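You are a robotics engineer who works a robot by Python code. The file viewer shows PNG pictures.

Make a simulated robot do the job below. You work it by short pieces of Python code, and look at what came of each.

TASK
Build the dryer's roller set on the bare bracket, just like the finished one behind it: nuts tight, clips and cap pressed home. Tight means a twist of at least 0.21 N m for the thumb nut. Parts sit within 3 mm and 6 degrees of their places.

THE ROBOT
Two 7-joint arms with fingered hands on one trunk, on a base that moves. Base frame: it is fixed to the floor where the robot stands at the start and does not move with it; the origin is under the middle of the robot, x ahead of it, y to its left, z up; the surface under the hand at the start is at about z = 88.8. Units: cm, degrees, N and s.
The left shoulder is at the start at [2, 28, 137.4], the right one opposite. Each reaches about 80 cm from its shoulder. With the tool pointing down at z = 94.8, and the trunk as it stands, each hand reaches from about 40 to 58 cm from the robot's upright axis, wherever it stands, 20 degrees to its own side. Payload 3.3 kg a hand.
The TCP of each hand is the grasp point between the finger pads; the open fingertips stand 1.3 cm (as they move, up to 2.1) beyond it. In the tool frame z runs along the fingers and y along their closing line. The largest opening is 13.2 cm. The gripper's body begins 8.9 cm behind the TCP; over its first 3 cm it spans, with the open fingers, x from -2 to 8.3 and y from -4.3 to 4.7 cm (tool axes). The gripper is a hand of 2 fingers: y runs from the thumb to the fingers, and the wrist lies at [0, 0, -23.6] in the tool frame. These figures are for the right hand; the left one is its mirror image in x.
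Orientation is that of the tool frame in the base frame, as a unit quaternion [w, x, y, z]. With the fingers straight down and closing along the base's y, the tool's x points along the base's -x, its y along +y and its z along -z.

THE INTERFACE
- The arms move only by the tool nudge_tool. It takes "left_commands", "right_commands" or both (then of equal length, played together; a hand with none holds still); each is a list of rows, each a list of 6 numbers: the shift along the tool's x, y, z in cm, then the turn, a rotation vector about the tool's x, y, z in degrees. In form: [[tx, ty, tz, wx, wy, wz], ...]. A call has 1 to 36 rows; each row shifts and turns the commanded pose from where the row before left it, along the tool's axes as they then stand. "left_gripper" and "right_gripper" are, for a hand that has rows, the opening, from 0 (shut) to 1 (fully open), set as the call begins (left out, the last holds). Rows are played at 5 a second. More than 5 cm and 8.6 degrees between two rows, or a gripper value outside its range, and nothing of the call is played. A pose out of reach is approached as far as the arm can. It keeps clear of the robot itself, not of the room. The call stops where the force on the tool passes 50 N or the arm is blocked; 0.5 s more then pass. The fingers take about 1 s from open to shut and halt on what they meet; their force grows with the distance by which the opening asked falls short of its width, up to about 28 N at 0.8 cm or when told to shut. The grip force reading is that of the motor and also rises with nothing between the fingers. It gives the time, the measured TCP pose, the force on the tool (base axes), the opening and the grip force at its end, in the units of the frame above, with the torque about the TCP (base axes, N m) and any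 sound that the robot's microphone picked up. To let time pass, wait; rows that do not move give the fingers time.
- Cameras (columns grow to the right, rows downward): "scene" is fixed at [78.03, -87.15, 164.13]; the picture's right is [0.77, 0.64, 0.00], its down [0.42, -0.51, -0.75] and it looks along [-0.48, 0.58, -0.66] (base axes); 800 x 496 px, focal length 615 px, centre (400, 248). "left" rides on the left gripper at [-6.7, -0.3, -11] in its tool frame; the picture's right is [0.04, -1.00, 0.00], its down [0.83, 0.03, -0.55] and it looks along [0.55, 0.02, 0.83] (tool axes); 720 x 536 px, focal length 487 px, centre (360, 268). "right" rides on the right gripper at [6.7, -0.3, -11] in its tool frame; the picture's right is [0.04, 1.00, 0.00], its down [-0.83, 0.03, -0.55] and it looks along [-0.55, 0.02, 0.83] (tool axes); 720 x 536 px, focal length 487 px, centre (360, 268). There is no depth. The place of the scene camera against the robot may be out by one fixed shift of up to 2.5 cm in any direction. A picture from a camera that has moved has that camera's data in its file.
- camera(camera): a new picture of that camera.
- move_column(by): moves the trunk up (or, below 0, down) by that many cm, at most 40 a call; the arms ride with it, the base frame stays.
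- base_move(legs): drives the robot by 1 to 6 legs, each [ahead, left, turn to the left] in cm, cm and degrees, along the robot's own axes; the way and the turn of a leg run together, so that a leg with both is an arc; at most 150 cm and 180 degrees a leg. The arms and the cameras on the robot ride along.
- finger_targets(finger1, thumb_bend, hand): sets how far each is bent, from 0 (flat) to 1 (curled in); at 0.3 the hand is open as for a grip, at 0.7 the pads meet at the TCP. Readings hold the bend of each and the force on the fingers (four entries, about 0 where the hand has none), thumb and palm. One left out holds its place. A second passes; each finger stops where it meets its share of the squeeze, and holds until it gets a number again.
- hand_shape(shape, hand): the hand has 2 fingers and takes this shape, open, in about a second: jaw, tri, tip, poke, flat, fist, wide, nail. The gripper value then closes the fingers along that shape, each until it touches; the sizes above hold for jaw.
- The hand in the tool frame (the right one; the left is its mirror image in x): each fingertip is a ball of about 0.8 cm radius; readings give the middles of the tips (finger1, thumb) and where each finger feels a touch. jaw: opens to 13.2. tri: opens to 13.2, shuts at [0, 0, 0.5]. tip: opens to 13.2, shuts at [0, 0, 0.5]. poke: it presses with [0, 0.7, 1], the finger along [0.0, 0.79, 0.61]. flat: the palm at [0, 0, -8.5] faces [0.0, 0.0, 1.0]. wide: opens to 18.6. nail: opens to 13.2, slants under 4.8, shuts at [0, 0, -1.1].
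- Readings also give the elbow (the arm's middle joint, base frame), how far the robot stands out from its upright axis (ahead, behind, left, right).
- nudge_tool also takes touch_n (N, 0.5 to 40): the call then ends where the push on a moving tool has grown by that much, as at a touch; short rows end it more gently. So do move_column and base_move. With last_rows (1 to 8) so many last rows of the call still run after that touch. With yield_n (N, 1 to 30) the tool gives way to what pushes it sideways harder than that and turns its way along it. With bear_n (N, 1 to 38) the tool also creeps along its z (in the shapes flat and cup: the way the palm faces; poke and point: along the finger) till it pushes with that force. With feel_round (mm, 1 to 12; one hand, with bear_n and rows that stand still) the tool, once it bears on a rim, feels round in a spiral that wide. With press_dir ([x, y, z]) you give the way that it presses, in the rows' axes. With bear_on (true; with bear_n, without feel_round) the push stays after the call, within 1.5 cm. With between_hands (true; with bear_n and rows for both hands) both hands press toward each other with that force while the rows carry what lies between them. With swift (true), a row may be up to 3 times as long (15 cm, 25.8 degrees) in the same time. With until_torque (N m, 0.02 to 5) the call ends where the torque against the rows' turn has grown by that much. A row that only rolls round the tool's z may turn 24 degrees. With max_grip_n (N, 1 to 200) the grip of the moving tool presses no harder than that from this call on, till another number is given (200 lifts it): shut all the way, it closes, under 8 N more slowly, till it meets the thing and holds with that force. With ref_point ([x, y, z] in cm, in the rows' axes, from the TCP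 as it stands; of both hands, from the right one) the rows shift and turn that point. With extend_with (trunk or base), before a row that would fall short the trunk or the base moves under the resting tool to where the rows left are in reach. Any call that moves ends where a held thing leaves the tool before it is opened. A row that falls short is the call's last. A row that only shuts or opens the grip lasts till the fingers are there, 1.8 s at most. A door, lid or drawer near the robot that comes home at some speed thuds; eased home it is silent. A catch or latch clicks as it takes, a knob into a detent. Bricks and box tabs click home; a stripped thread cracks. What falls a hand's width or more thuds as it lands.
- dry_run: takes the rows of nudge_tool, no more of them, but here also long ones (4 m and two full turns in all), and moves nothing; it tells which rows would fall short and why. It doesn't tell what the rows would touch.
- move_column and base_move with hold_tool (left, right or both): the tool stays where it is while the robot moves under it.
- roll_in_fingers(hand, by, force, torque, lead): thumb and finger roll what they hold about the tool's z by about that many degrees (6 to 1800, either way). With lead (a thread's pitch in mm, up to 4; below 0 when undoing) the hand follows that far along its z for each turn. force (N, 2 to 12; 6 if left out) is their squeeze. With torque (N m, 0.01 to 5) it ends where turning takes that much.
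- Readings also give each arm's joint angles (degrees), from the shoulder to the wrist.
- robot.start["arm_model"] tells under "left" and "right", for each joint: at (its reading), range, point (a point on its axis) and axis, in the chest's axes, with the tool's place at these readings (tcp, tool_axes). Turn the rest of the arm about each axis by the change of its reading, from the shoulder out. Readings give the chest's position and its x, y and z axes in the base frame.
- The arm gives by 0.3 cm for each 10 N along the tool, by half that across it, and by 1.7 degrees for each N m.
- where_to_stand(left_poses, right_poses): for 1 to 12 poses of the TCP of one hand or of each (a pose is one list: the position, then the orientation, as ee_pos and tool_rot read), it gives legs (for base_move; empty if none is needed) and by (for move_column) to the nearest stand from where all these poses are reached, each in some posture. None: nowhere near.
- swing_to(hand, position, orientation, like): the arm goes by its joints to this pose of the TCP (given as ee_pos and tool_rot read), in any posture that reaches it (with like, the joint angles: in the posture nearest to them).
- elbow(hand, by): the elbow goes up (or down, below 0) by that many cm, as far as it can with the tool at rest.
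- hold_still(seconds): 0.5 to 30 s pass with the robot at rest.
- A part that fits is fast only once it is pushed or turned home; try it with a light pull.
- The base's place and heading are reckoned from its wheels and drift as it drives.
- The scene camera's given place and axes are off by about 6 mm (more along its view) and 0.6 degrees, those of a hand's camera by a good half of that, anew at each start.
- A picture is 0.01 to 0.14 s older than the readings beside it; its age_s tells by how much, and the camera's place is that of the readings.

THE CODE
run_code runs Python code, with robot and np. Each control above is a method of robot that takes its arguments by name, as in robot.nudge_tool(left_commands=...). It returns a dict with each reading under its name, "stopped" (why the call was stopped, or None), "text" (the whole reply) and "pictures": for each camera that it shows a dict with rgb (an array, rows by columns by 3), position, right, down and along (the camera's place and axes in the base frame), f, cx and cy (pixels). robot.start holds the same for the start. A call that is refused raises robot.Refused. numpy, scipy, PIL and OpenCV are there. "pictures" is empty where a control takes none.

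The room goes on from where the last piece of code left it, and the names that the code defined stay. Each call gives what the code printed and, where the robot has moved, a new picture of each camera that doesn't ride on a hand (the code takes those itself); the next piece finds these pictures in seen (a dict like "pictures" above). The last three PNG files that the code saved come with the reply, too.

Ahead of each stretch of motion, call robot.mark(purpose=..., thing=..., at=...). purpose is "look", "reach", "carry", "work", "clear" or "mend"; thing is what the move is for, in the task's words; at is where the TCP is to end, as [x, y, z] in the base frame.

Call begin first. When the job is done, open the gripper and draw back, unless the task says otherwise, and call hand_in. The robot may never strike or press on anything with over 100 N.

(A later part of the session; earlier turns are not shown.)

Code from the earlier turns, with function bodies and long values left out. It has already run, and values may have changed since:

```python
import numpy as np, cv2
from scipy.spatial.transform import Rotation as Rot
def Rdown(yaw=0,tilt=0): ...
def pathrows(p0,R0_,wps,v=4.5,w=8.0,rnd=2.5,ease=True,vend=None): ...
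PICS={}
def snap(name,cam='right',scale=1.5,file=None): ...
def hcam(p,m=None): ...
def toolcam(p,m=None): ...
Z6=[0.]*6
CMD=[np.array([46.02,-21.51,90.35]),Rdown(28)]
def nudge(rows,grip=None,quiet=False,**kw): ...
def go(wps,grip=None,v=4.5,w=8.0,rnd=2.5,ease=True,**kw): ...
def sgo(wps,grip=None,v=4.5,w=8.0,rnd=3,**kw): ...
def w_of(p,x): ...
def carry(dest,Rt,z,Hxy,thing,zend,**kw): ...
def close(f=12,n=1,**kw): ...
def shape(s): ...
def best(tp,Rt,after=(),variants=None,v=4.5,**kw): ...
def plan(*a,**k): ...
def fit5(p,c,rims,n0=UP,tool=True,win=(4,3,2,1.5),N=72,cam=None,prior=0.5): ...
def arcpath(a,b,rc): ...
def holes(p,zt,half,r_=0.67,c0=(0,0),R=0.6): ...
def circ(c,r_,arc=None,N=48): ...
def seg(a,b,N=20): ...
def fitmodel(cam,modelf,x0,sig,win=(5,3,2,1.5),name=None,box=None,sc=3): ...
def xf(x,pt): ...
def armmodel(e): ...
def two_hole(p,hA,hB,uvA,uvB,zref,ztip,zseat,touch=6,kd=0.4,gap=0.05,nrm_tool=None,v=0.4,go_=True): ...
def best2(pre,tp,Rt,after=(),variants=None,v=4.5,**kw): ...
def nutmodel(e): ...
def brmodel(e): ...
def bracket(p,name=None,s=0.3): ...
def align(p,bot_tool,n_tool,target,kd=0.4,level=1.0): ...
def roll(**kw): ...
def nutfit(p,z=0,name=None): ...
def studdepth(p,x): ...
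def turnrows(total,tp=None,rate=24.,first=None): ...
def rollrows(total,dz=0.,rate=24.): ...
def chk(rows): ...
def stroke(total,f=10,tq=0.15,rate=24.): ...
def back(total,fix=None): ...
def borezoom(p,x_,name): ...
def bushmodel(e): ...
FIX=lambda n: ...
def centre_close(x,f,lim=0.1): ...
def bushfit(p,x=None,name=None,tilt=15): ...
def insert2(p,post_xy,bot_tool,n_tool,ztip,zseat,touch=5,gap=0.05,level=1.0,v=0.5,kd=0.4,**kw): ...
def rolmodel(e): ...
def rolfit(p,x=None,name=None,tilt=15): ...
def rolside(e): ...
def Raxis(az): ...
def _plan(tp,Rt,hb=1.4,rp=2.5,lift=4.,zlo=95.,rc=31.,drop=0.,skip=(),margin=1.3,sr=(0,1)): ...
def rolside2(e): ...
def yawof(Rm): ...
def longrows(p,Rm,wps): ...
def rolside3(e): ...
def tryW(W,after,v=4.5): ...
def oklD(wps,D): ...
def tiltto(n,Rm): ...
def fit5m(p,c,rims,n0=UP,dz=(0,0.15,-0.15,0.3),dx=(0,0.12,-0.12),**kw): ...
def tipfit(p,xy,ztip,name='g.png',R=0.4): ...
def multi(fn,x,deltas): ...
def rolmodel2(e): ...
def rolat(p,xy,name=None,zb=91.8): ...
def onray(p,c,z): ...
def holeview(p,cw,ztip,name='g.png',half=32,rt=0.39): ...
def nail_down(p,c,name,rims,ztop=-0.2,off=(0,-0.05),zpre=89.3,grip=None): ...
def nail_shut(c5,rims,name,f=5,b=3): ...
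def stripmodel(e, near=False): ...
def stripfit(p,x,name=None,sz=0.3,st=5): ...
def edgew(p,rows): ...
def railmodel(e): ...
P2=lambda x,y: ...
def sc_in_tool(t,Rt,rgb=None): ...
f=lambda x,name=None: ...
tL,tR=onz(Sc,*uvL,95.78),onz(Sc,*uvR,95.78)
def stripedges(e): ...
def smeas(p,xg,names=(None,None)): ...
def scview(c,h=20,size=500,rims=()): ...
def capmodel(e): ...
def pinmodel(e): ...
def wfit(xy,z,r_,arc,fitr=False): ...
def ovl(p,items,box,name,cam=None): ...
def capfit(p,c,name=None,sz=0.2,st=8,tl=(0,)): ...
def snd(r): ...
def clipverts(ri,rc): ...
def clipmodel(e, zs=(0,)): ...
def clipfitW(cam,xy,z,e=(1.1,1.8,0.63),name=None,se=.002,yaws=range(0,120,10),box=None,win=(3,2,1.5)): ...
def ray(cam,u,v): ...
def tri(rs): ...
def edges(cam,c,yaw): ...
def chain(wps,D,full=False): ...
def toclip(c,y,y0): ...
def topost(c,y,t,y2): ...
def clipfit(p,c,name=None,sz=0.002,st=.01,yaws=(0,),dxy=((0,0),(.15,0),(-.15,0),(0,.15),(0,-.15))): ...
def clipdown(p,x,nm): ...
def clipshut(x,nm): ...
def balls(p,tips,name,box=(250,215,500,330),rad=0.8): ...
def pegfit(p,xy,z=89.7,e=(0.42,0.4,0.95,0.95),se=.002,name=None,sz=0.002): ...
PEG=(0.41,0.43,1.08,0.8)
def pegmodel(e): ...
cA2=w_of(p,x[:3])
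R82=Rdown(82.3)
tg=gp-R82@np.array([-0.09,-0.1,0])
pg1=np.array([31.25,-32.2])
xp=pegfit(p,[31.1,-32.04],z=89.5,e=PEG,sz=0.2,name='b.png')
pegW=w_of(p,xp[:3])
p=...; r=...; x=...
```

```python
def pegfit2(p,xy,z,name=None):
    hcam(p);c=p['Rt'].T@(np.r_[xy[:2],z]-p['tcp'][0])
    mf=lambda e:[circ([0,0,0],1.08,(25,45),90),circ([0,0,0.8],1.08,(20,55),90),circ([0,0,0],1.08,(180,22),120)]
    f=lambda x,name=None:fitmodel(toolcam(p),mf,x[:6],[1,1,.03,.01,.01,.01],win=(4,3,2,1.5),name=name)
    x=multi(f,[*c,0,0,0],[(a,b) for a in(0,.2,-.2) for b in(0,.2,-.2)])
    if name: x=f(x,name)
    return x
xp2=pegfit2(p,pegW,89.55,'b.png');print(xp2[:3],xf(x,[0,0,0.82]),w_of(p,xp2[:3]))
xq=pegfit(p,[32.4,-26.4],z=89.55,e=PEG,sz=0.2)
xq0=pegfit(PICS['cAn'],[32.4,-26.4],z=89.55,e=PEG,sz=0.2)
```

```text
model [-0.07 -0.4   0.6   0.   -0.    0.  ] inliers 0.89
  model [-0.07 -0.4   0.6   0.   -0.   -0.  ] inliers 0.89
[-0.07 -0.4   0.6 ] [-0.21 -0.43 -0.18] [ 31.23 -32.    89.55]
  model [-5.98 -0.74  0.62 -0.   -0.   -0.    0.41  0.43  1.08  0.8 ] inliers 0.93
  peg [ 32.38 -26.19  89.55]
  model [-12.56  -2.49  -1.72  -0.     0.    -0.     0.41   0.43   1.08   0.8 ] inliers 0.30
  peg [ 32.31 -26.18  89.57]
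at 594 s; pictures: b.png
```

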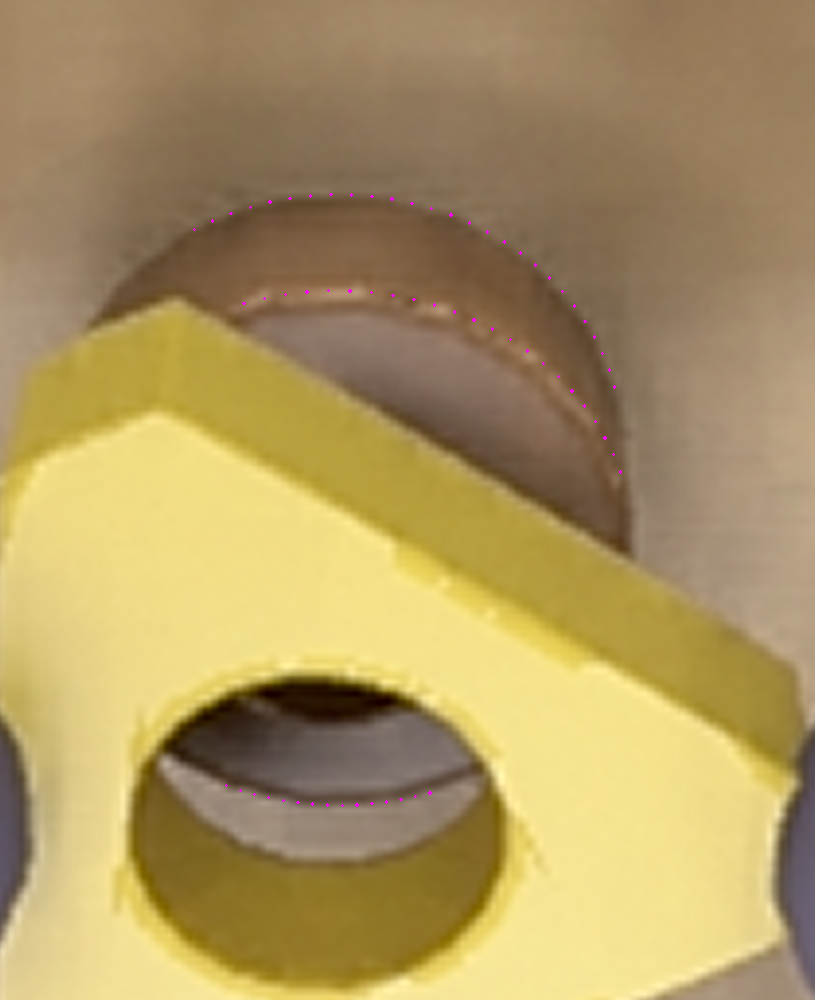

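```python
r=nudge([[0.09,0.02,0.25,0,0,0],[0,0,0.3,0,0,0],[0,0,0.25,0,0,0],[0,0,0.2,0,0,0],[0,0,0.2,0,0,0]],touch_n=8);print(r['right_fingertips'],r['right_finger forces'])
p=snap('cAq');x=clipfit(p,[x[0],x[1],-1.3,0,0,90],'f.png',sz=0.3,st=6,yaws=(0,))
```

```text
t 595.5 stop None p [ 30.74 -32.15  88.85] yaw 82.0 zax [0.003, 0.003] F [-0.3, -1.1, 2.9] M [0.01, -0.01, -0.01] w 2.45 g 2.0 q [-19, 77, -53, 118, -22, -39, -48]
   dev [ 0.03  0.06 -0.11]
[[-0.02, 1.88, -1.08], [0.03, -2.14, -1.2]] [2.0, 0.0, 0.0, 0.0, 2.5, 0.0]
  model [-0.18 -0.47 -1.46  0.02 -0.19 90.6   1.08  1.64  0.62] inliers 0.90
  model [-0.16 -0.47 -1.48  0.18  0.05 90.65  1.08  1.64  0.62] inliers 0.91
  clip top [ 31.23 -32.05  90.31] corner yaw 51.5
at 596 s; pictures: scene, cAq.png, f.png
```

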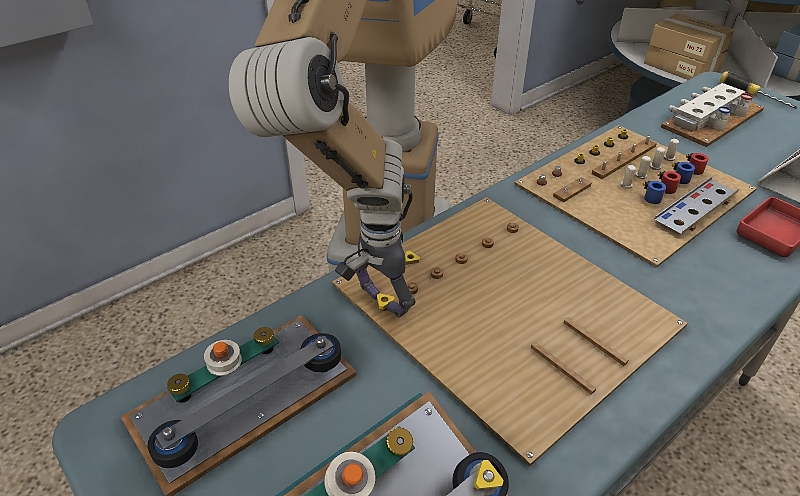

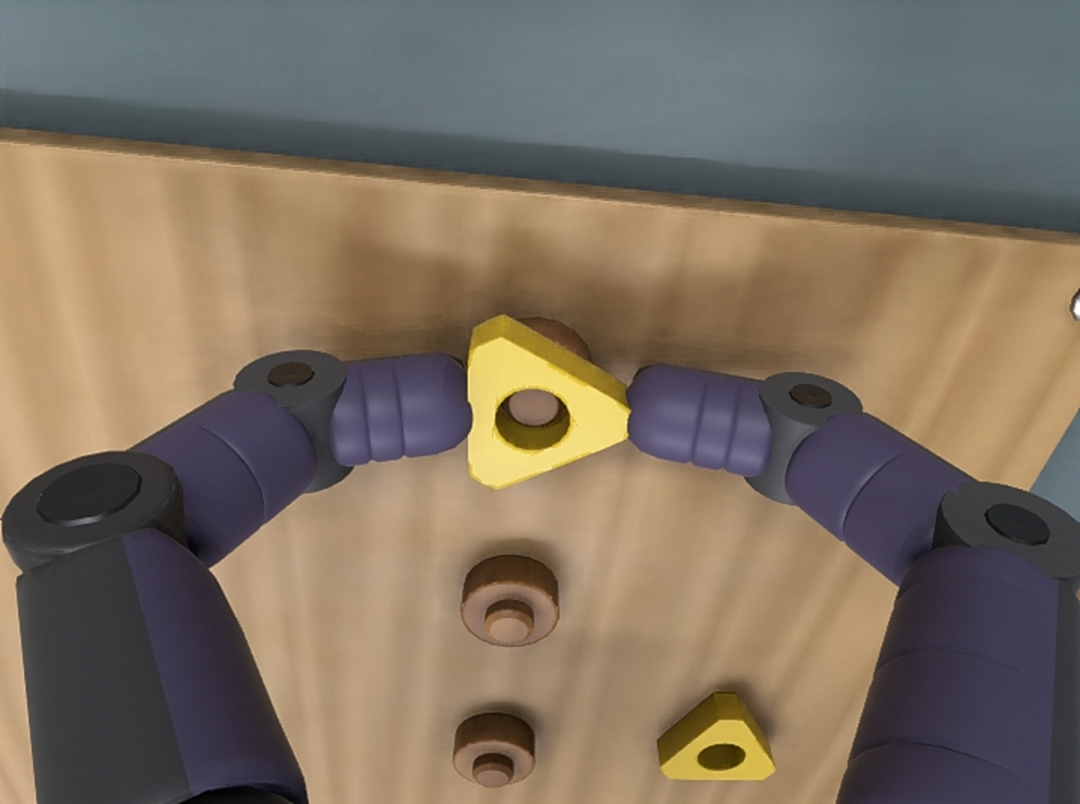

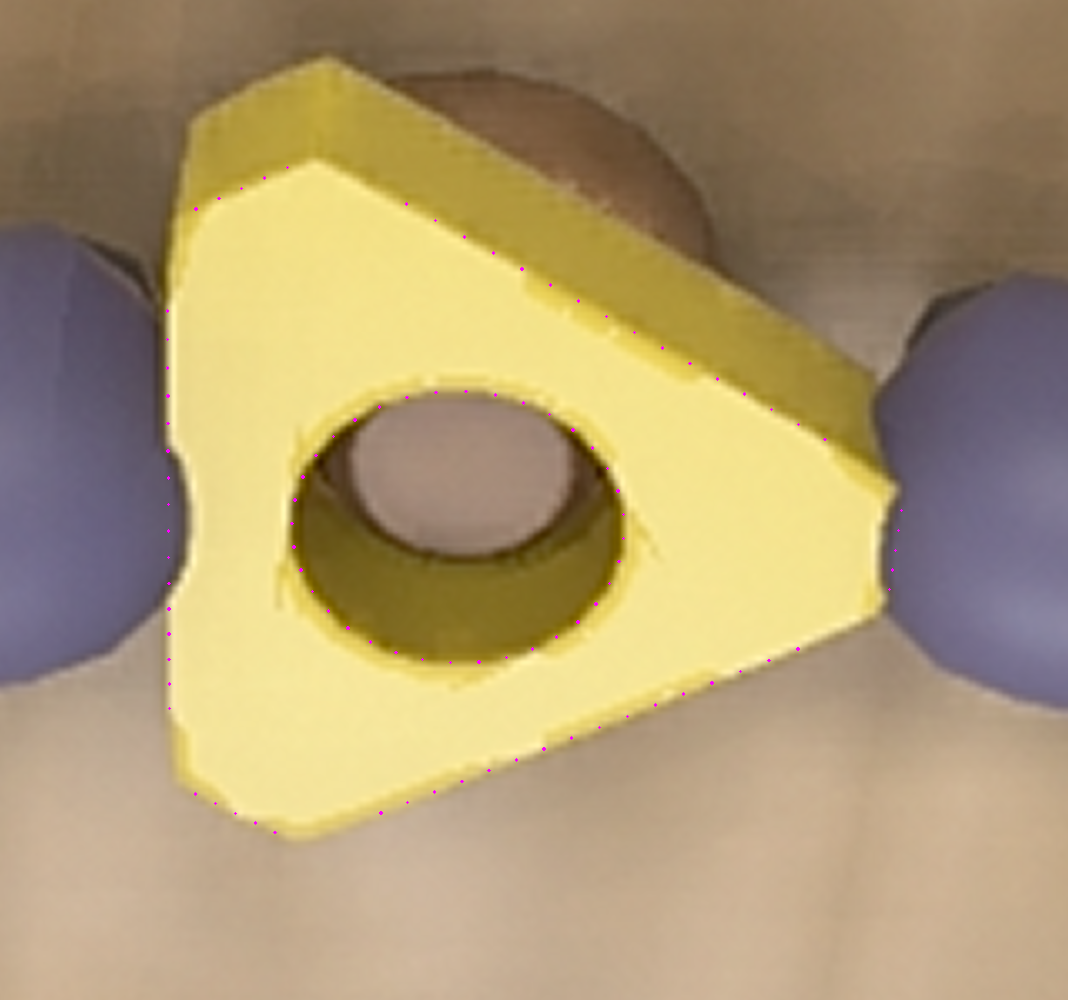

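```python
robot.mark(purpose='carry',thing='clip',at=[float(tR[0]),float(tR[1]),94.3])
r=nudge([[0,0,-0.4,0,0,0],[0,0,-0.8,0,0,0]]);print(r['right_fingertips'],r['right_finger forces'])
p=snap('cAr',scale=0);x=clipfit(p,x,sz=0.3,st=6,dxy=((0,0),))
assert x[2]<-1.3 and max(r['right_finger forces'])>1
Rn=Rdown(138.5-(180-x[5]));bt=xf(x,[0,0,0.82]);tg=np.r_[tR[:2]+[-0.08,0.08],96.9]-Rn@bt;print(tg)
r=sgo([((30.4,-34,93),None),((29.3,-42,98.2),Rdown(72)),(tg+[0,2.5,2.0],Rn),(tg,Rn)],v=3.6,w=7,rnd=3)
print(r['right_fingertips'],r['right_finger forces'])
p=snap('cA2');x=clipfit(p,x,'f.png',sz=0.3,st=6,dxy=((0,0),))
```

```text
t 596.3 stop None p [ 30.82 -32.19  90.18] yaw 82.0 zax [0.003, 0.003] F [0.0, 0.9, -0.8] M [0.03, 0.04, 0.02] w 2.38 g 2.0 q [-19, 80, -53, 121, -22, -39, -46]
   dev [0.1  0.01 0.05]
[[-0.02, 1.88, -1.08], [-0.03, -2.25, -1.11]] [1.6, 0.1, 0.0, 0.0, 1.7, 0.1]
  model [-0.16 -0.46 -1.37  0.57  0.01 90.85  1.08  1.64  0.62] inliers 0.90
  clip top [ 31.29 -32.09  91.55] corner yaw 51.3
[ 27.82 -70.41  96.35]
t 599.6 stop None p [ 27.88 -70.65  96.49] yaw 49.3 zax [0.002, 0.001] F [-0.7, -0.8, -0.4] M [0.01, -0.02, 0.03] w 2.38 g 1.5 q [-49, 68, -81, 20, 54, 36, 13]
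   dev [ 0.06 -0.24  0.14]
[[-0.02, 1.88, -1.08], [-0.03, -2.25, -1.11]] [1.4, 0.1, 0.0, 0.1, 1.5, 0.0]
  model [-0.16 -0.47 -1.31 -0.27 -0.26 90.77  1.08  1.64  0.62] inliers 0.89
  model [-0.17 -0.47 -1.3  -0.34 -0.34 90.79  1.08  1.64  0.62] inliers 0.89
  clip top [ 28.34 -70.84  97.8 ] corner yaw 18.6
at 600 s; pictures: scene, cA2.png, f.png
```

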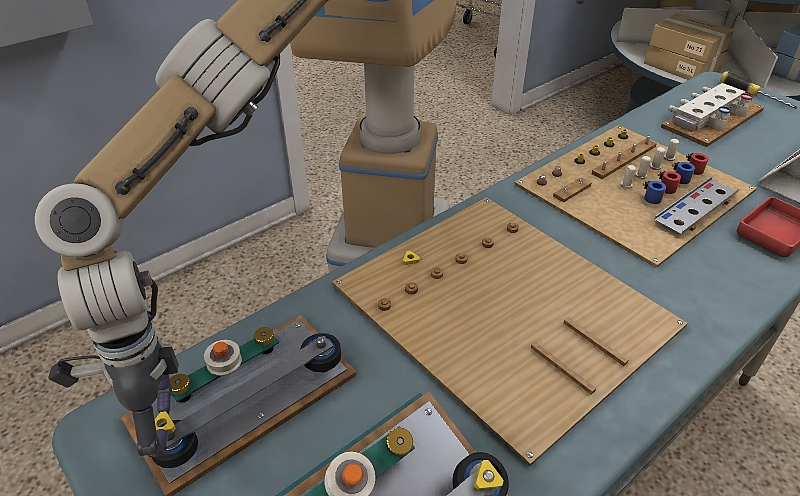

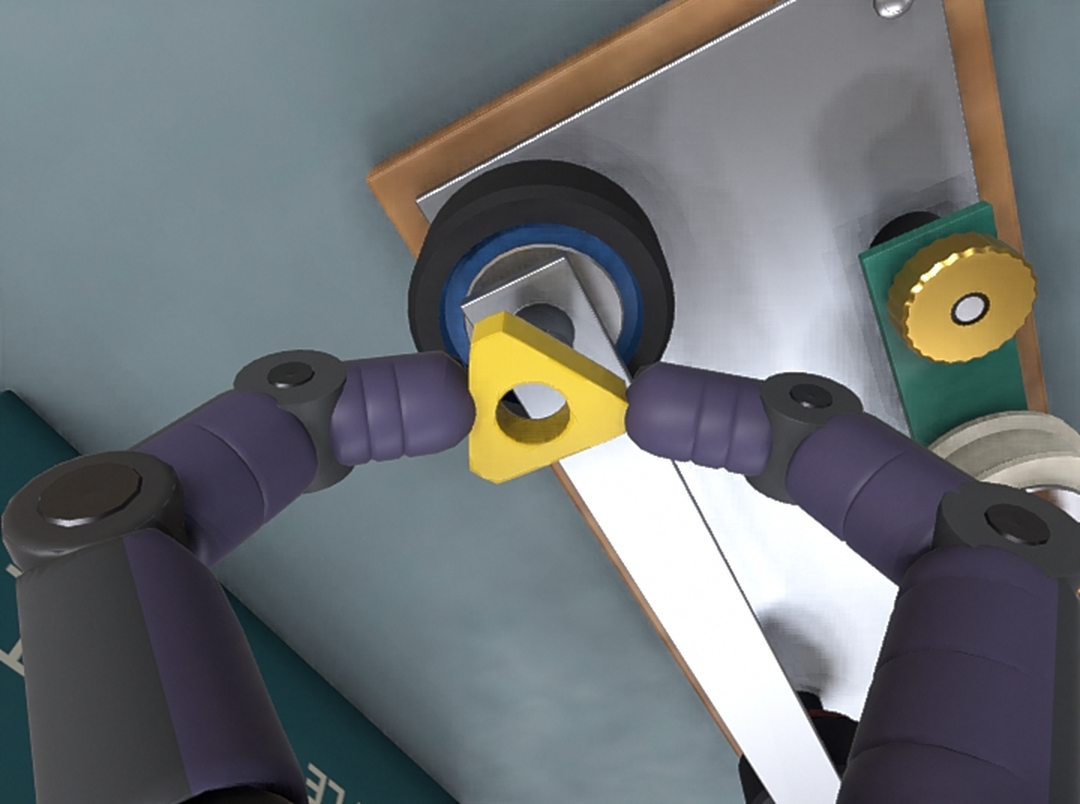

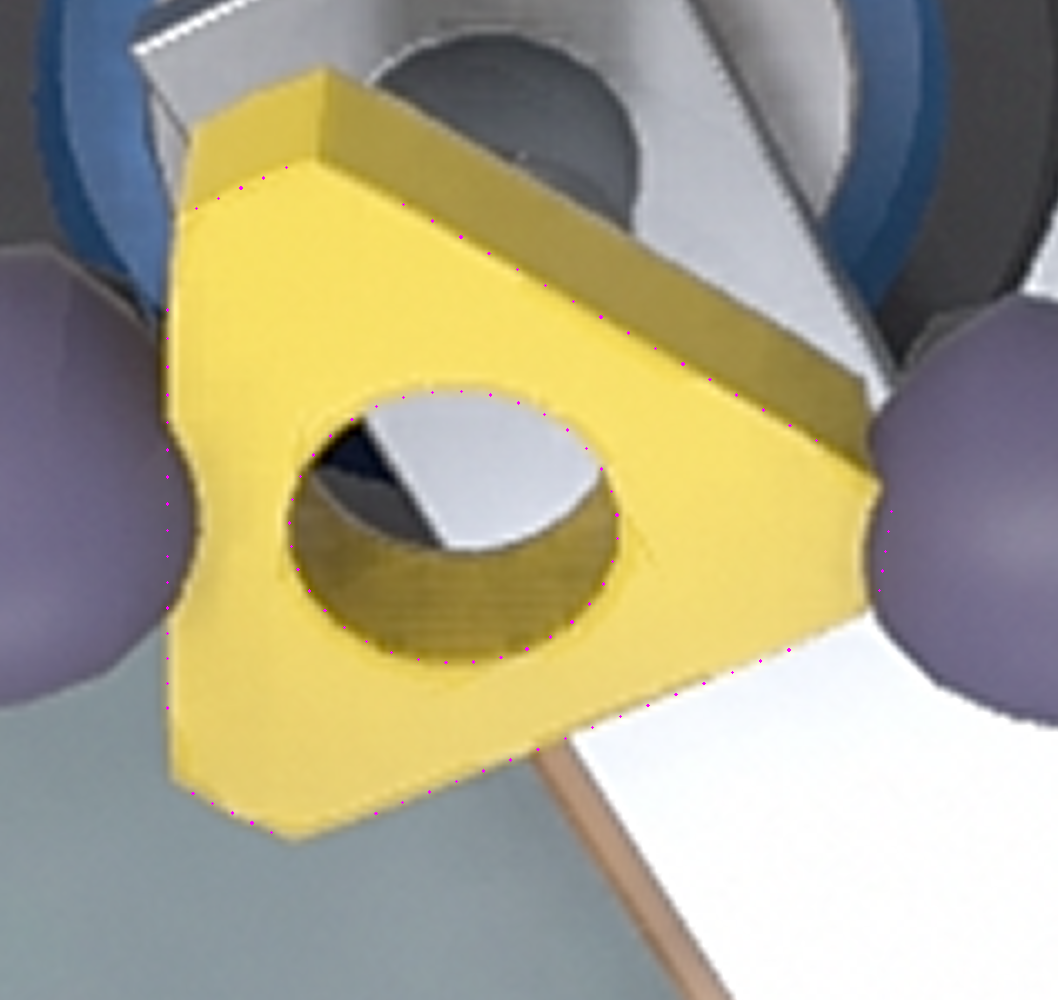

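```python
hcam(p);tc=toolcam(p)
def postfit(p,xy,name=None,arcs=((0,95),(0,85),(25,45))):
    hcam(p);c=p['Rt'].T@(np.r_[xy[:2],91.8]-p['tcp'][0]);rv=np.degrees(Rot.align_vectors([p['Rt'].T@[0,0,-1]],[[0,0,1]])[0].as_rotvec())
    mf=lambda e:[circ([0,0,-0.15],2.86,(0,65),120),circ([0,0,-2.17],2.19,arcs[0],120)]
    f=lambda x,name=None:fitmodel(toolcam(p),mf,x[:6],[1,1,.15,.1,.1,.01],win=(5,3,2,1.5),name=name)
    x=multi(f,[*c,*rv],[(a,b) for a in(0,.2,-.2) for b in(0,.2,-.2)])
    if name: f(x,name)
    print('  roller bottom',w_of(p,x[:3]));return x
xr=postfit(p,tR,'b.png');rb=w_of(p,xr[:3])
F=wfit(rb[:2],rb[2]+2.8,0.69,(-30,50),False)
print(bracket(p)['postR'])
print('clip bottom',w_of(p,xf(x,[0,0,.82])))
ovl(p,[(rb,rb[2]+2.8,0.6,'lime'),(rb,rb[2]+3.76,0.6,'blue'),(rb,rb[2]+3.98,0.39,'magenta')],(320,185,410,265),'g.png')
```

```text
model [-0.39 -0.34  4.7   0.    0.15 -0.  ] inliers 0.99
  model [-0.39 -0.34  4.7   0.01  0.15 -0.  ] inliers 0.99
  roller bottom [ 28.4  -70.57  91.8 ]
94.59511307679345 0.69 -> [ 28.37 -70.6   94.6 ] r 0.69 n 1.00
  model [ 21.97 -57.7   89.45  -0.01  -0.   -11.06  -1.93  10.99  13.9   -0.96  12.98   9.93] inliers 0.23
[ 28.22 -70.66  89.46]
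clip bottom [ 28.35 -70.83  96.98]
at 600 s; pictures: b.png, g.png
```

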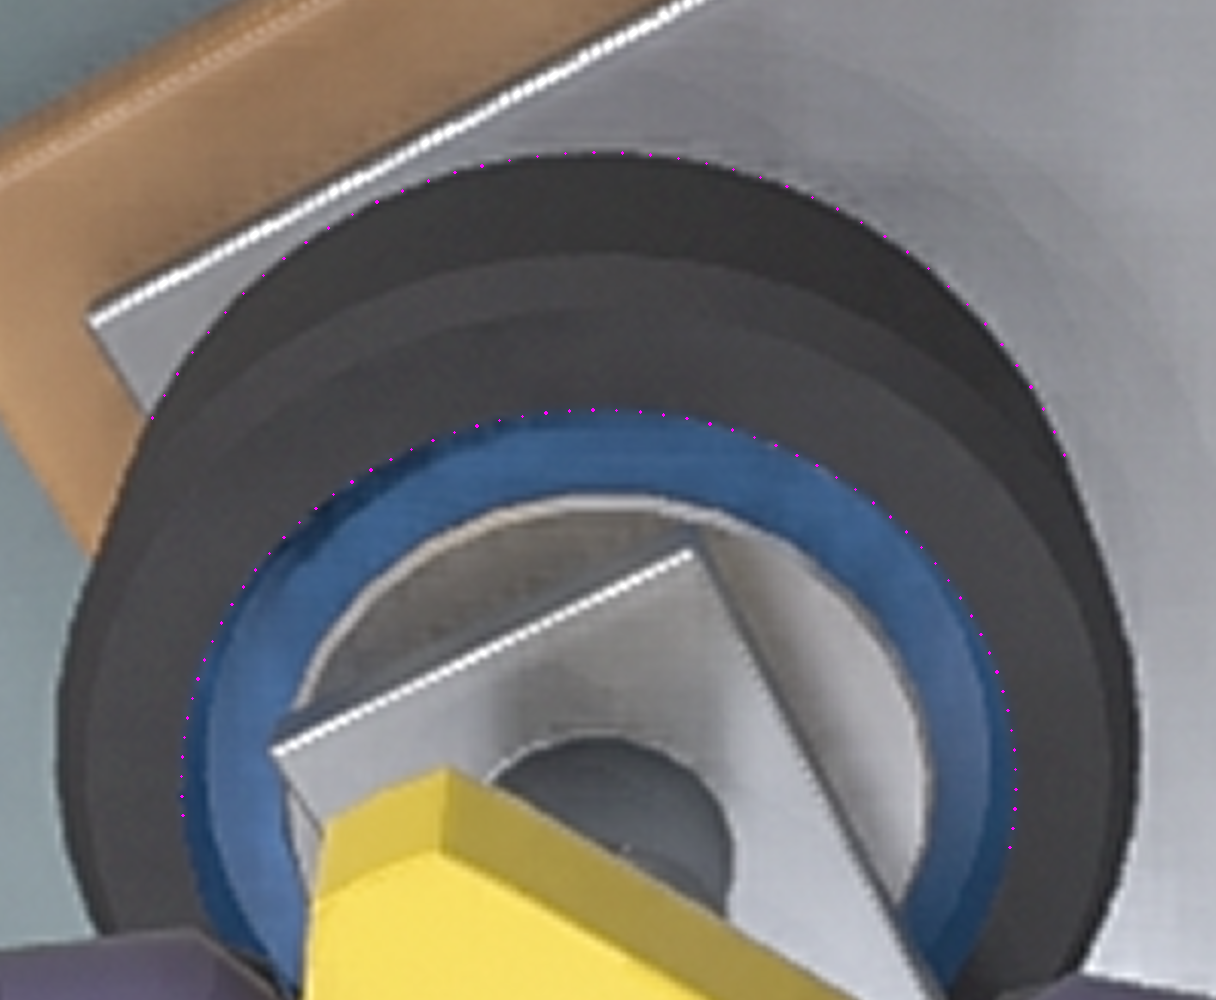

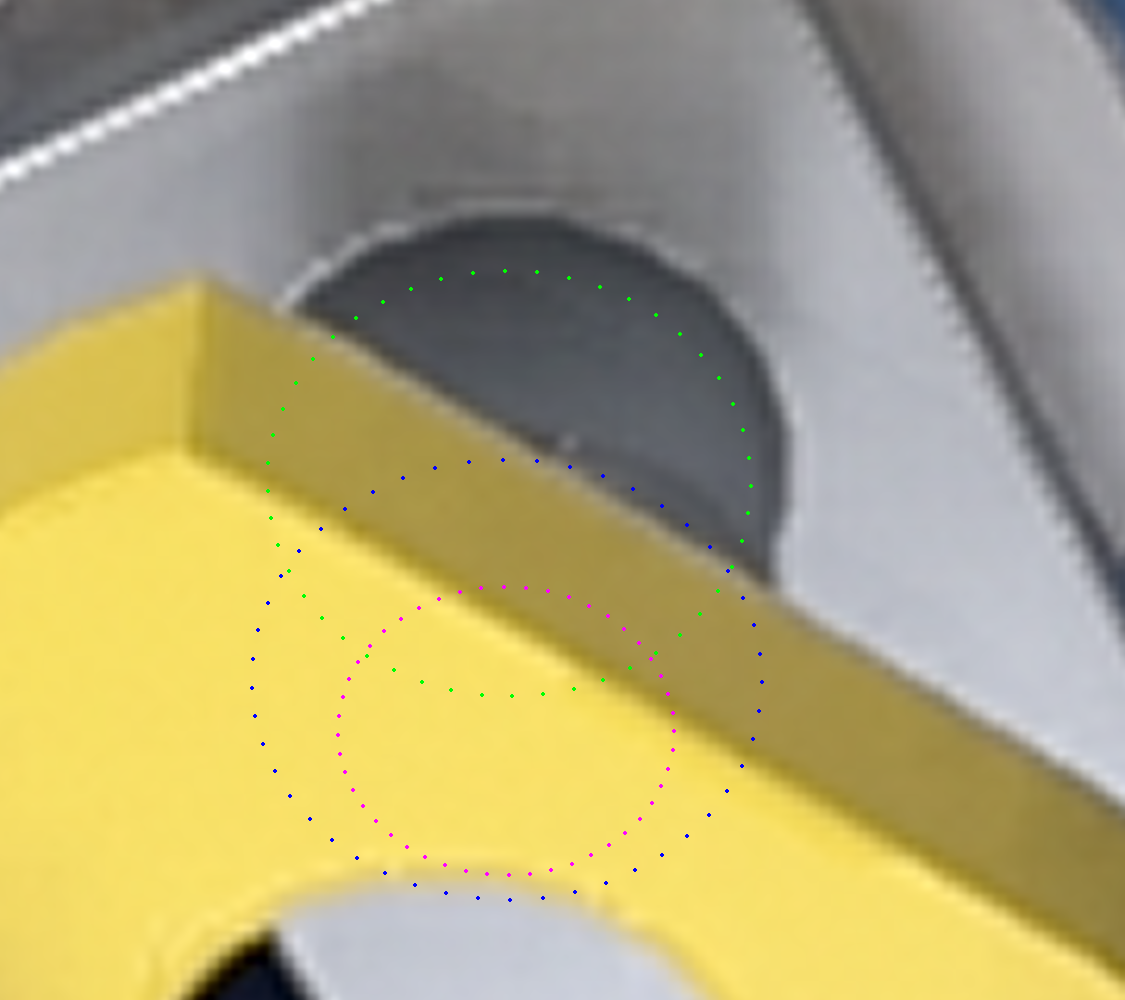

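```python
post=np.array([28.33,-70.56])
a=CMD[0]+[0,0.19,-0.9]
r=nudge(pathrows(CMD[0],CMD[1],[(CMD[0]+[0,0.19,-0.4],None),(a,None)],v=0.45,rnd=0.2,ease=False),touch_n=2.5)
p=snap('cA3',scale=0);x=clipfit(p,x,sz=0.15,st=6,dxy=((0,0),));tc=toolcam(p)
xr=postfit(p,post);rb=w_of(p,xr[:3]);cb_=w_of(p,xf(x,[0,0,.82]));print('clip bottom',cb_,'tool: post-clip',xr[:2]+[.04,.06]-xf(x,[0,0,.82])[:2])
pp=rb+p['Rt']@[.04,.06,0]
ovl(p,[(pp,rb[2]+2.8,0.6,'lime'),(pp,rb[2]+3.76,0.6,'blue'),(pp,rb[2]+3.98,0.39,'magenta')],(305,200,425,320),'g.png')
```

```text
t 600.5 stop None p [ 27.86 -70.21  95.54] yaw 49.3 zax [0.004, -0.0] F [0.0, -1.2, 0.5] M [-0.02, 0.03, 0.0] w 2.38 g 1.8 q [-47, 67, -84, 20, 54, 34, 13]
   dev [0.03 0.07 0.05]
  model [-0.17 -0.47 -1.3  -0.27 -0.23 90.66  1.08  1.64  0.62] inliers 0.86
  clip top [ 28.32 -70.39  96.84] corner yaw 18.7
  model [-0.17 -0.62  3.68 -0.19  0.2  -0.  ] inliers 0.99
  roller bottom [ 28.46 -70.48  91.87]
clip bottom [ 28.33 -70.38  96.02] tool: post-clip [ 0.04 -0.09]
at 601 s; pictures: scene, g.png
```

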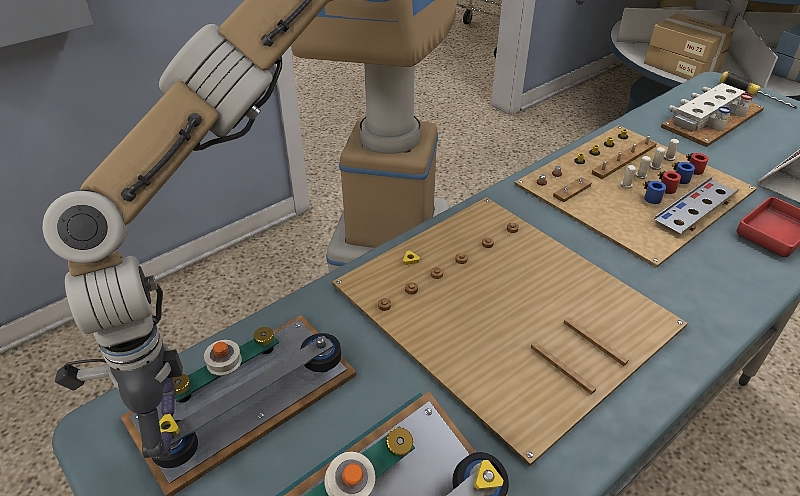

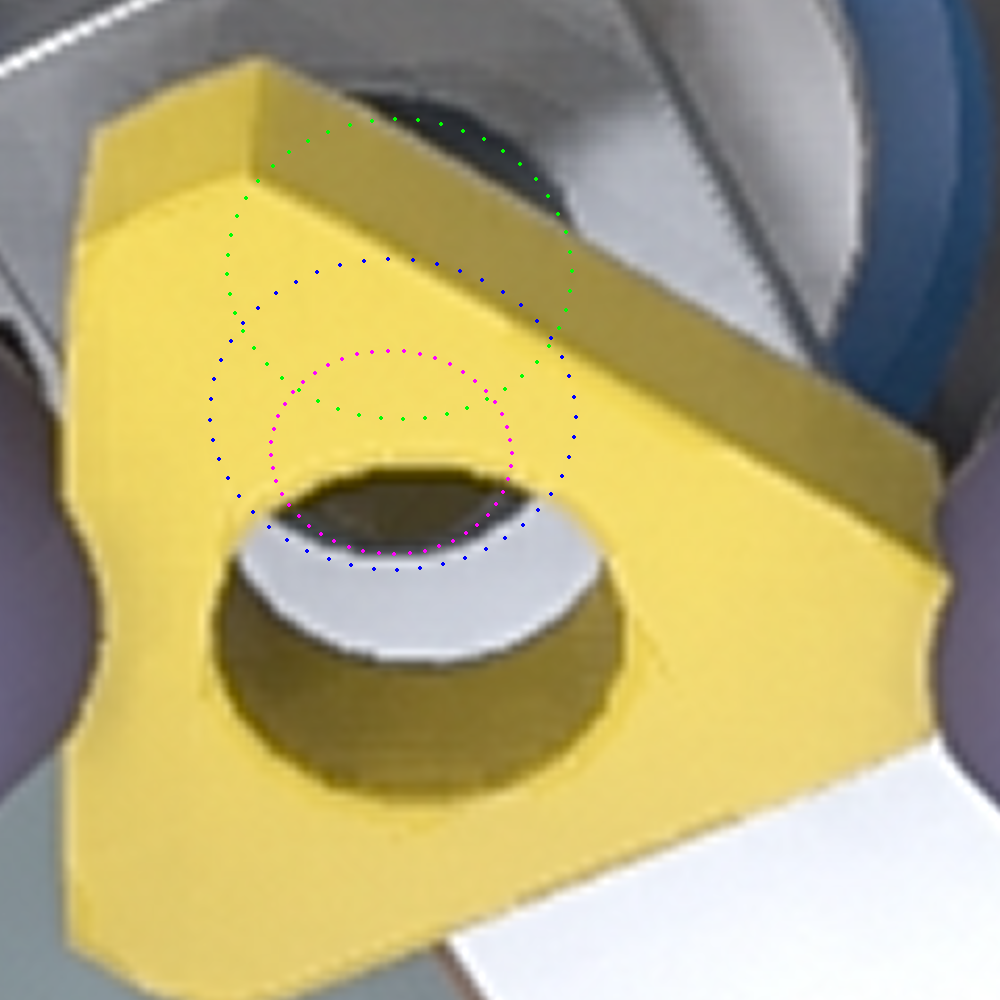

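```python
r=nudge([[0.07,-0.08,0.15,0,0,0],[0,0,0.2,0,0,0],[0,0,0.25,0,0,0],[0,0,0.25,0,0,0],[0,0,0.2,0,0,0]],touch_n=3);print(r['right_fingertips'],r['right_finger forces'])
p=snap('cA4');x=clipfit(p,x,'f.png',sz=0.3,st=8,dxy=((0,0),(.1,0),(-.1,0)))
```

```text
t 602.3 stop None p [ 27.71 -70.39  94.43] yaw 49.3 zax [0.004, -0.0] F [0.1, -0.6, 0.2] M [0.0, 0.0, 0.02] w 2.36 g 1.9 q [-45, 65, -78, 18, 48, 39, 8]
   dev [-0.15 -0.02 -0.02]
[[-0.02, 1.88, -1.08], [-0.03, -2.25, -1.11]] [1.3, 0.1, 0.0, 0.0, 2.2, 0.1]
  model [-0.14 -0.5  -1.32  1.81  1.71 91.    1.08  1.64  0.62] inliers 0.91
  model [-0.13 -0.5  -1.33  2.04  1.8  91.05  1.08  1.64  0.62] inliers 0.90
  clip top [ 28.17 -70.61  95.75] corner yaw 18.3
at 602 s; pictures: scene, cA4.png, f.png
```

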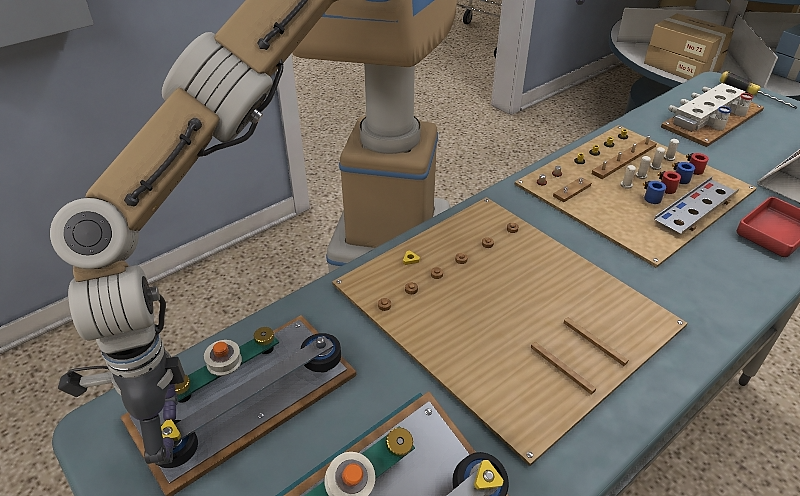

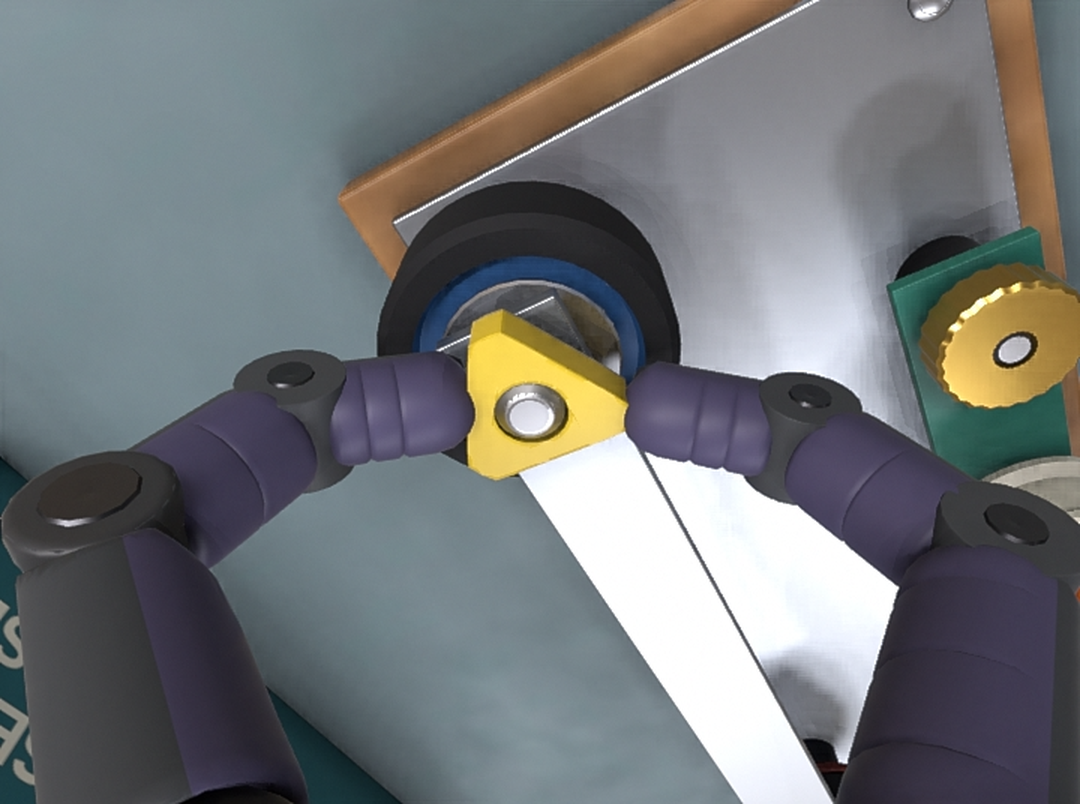

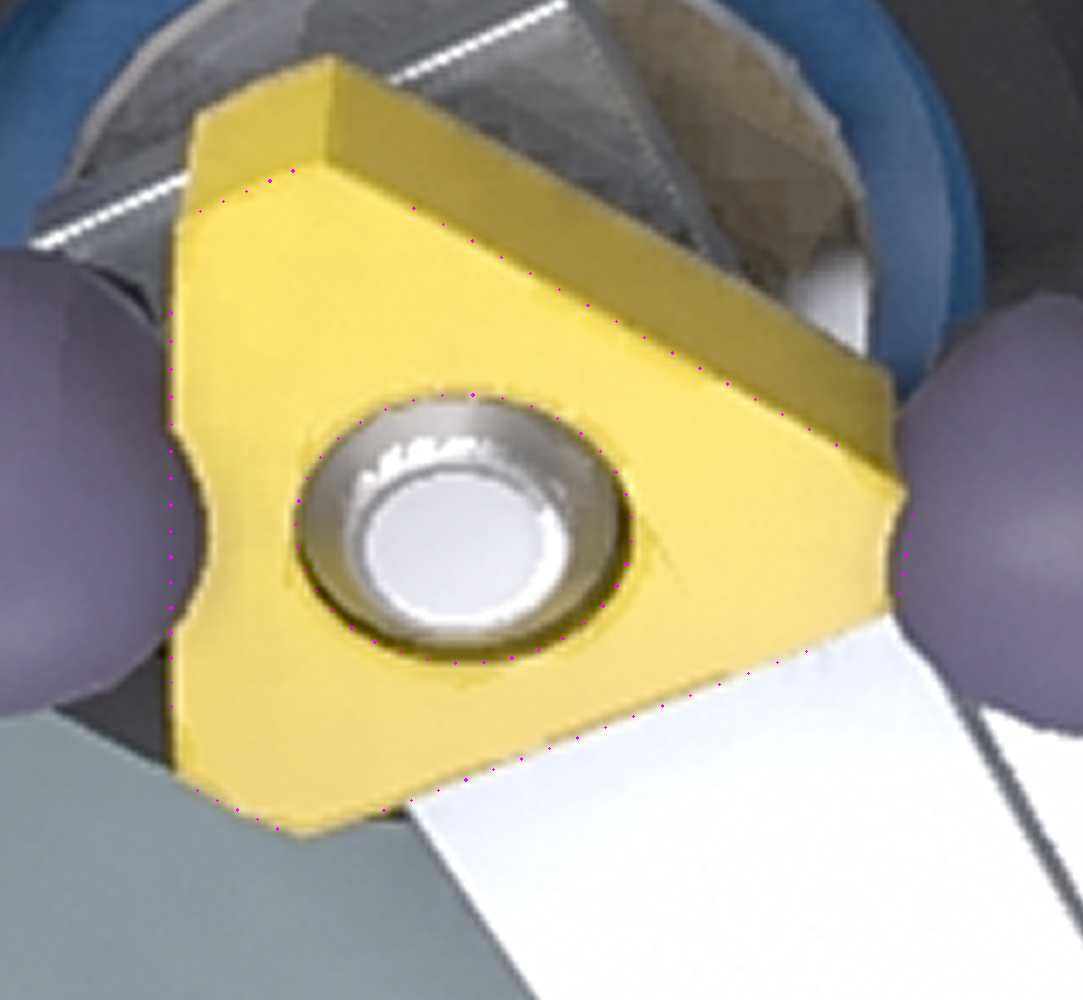

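```python
robot.mark(purpose='work',thing='clip',at=[28.2,-70.6,95.1])
r=nudge([Z6,Z6,[0,0,-0.5,0,0,0],[-0.02,-0.15,-0.8,0,0,0],[-0.02,-0.15,-0.5,0,0,0]],grip=3.4/13.2);print(snd(r))
p=snap('cA5');x=clipfit(p,[-0.1,-0.2,0.7,0,0,91],'f.png',sz=0.3,st=8)
```

```text
t 604.4 stop None p [ 28.02 -70.48  96.12] yaw 49.3 zax [0.004, -0.0] F [-0.4, 0.0, -1.1] M [-0.01, 0.02, 0.03] w 3.38 g 0.1 q [-48, 68, -86, 19, 56, 34, 16]
   dev [-0.05  0.06 -0.13]
[]
  model [-0.07 -0.31  0.66  0.16 -0.35 84.51  1.08  1.64  0.62] inliers 0.92
  model [-0.07 -0.31  0.66  0.14 -0.46 84.45  1.08  1.64  0.62] inliers 0.92
  clip top [ 28.3  -70.62  95.46] corner yaw 24.8
at 604 s; pictures: scene, cA5.png, f.png
```

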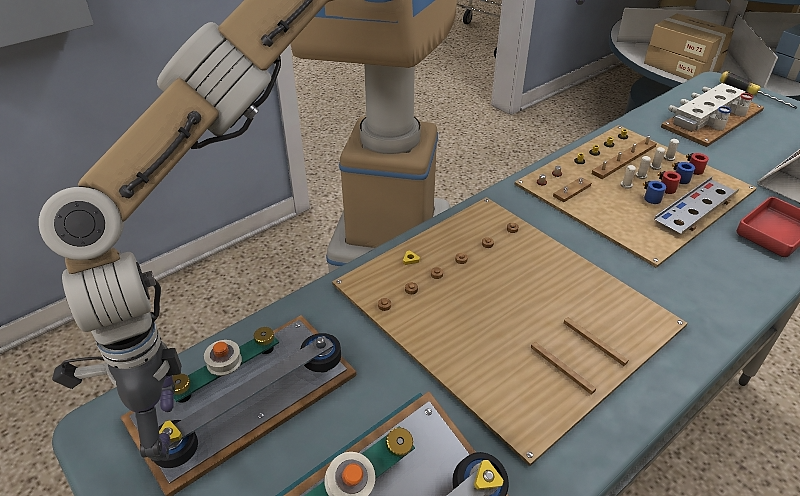

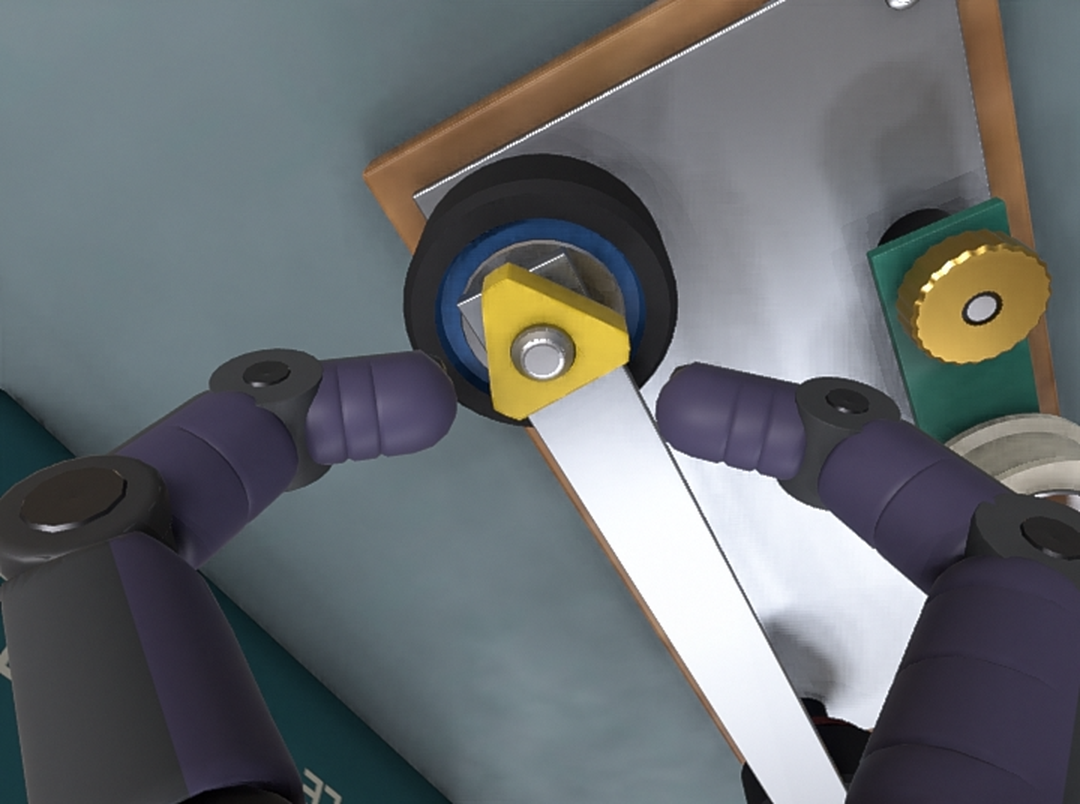

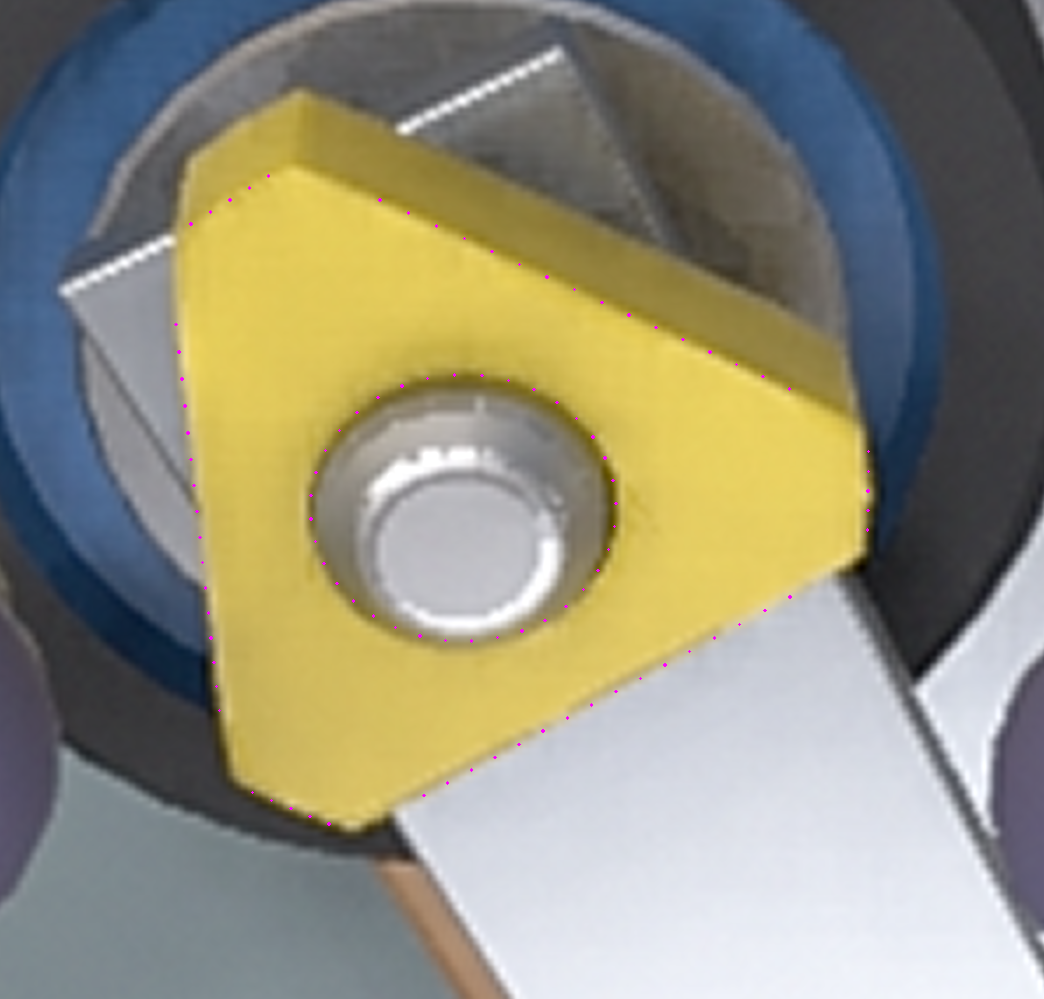

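```python
r=nudge([Z6,Z6,[0,0,0.3,0,0,0],[0,0,0.25,0,0,0],[0,0,0.15,0,0,0]]+[[0,0,0.08,0,0,0]]*7,grip=1.15/13.2,max_grip_n=200,touch_n=2)
print(r['right_fingertips'],r['right_finger forces'],snd(r))
p=snap('cA6');x=clipfit(p,[-0.07,-0.31,-0.25,0,0,85],'f.png',sz=0.15,st=3)
```

```text
t 608.2 stop stopped in row 12 (right hand): the force on the tool changed by as much as was asked; the commanded pose now lies on the row's line, as far along as the tool got p [ 28.04 -70.43  95.17] yaw 49.3 zax [0.004, -0.0] F [0.2, 0.0, 0.3] M [0.01, -0.03, -0.02] w 1.07 g 0.1 q [-46, 66, -81, 18, 51, 38, 11]
   >> stopped in row 12 (right hand): the force on the tool changed by as much as was asked; the commanded pose now lies on the row's line, as far along as the tool got
   dev [-0.02  0.09  0.22]
[[-0.02, 1.38, -1.13], [0.03, -1.4, -1.13]] [0.4, 0.0, 0.0, 0.0, 0.3, 0.0] []
  model [-0.05 -0.27 -0.22 -0.1  -0.66 83.67  1.08  1.64  0.62] inliers 0.67
  model [-0.07 -0.27 -0.18 -0.26 -1.14 83.53  1.08  1.64  0.62] inliers 0.71
  clip top [ 28.28 -70.57  95.4 ] corner yaw 25.7
at 608 s; pictures: scene, cA6.png, f.png
```

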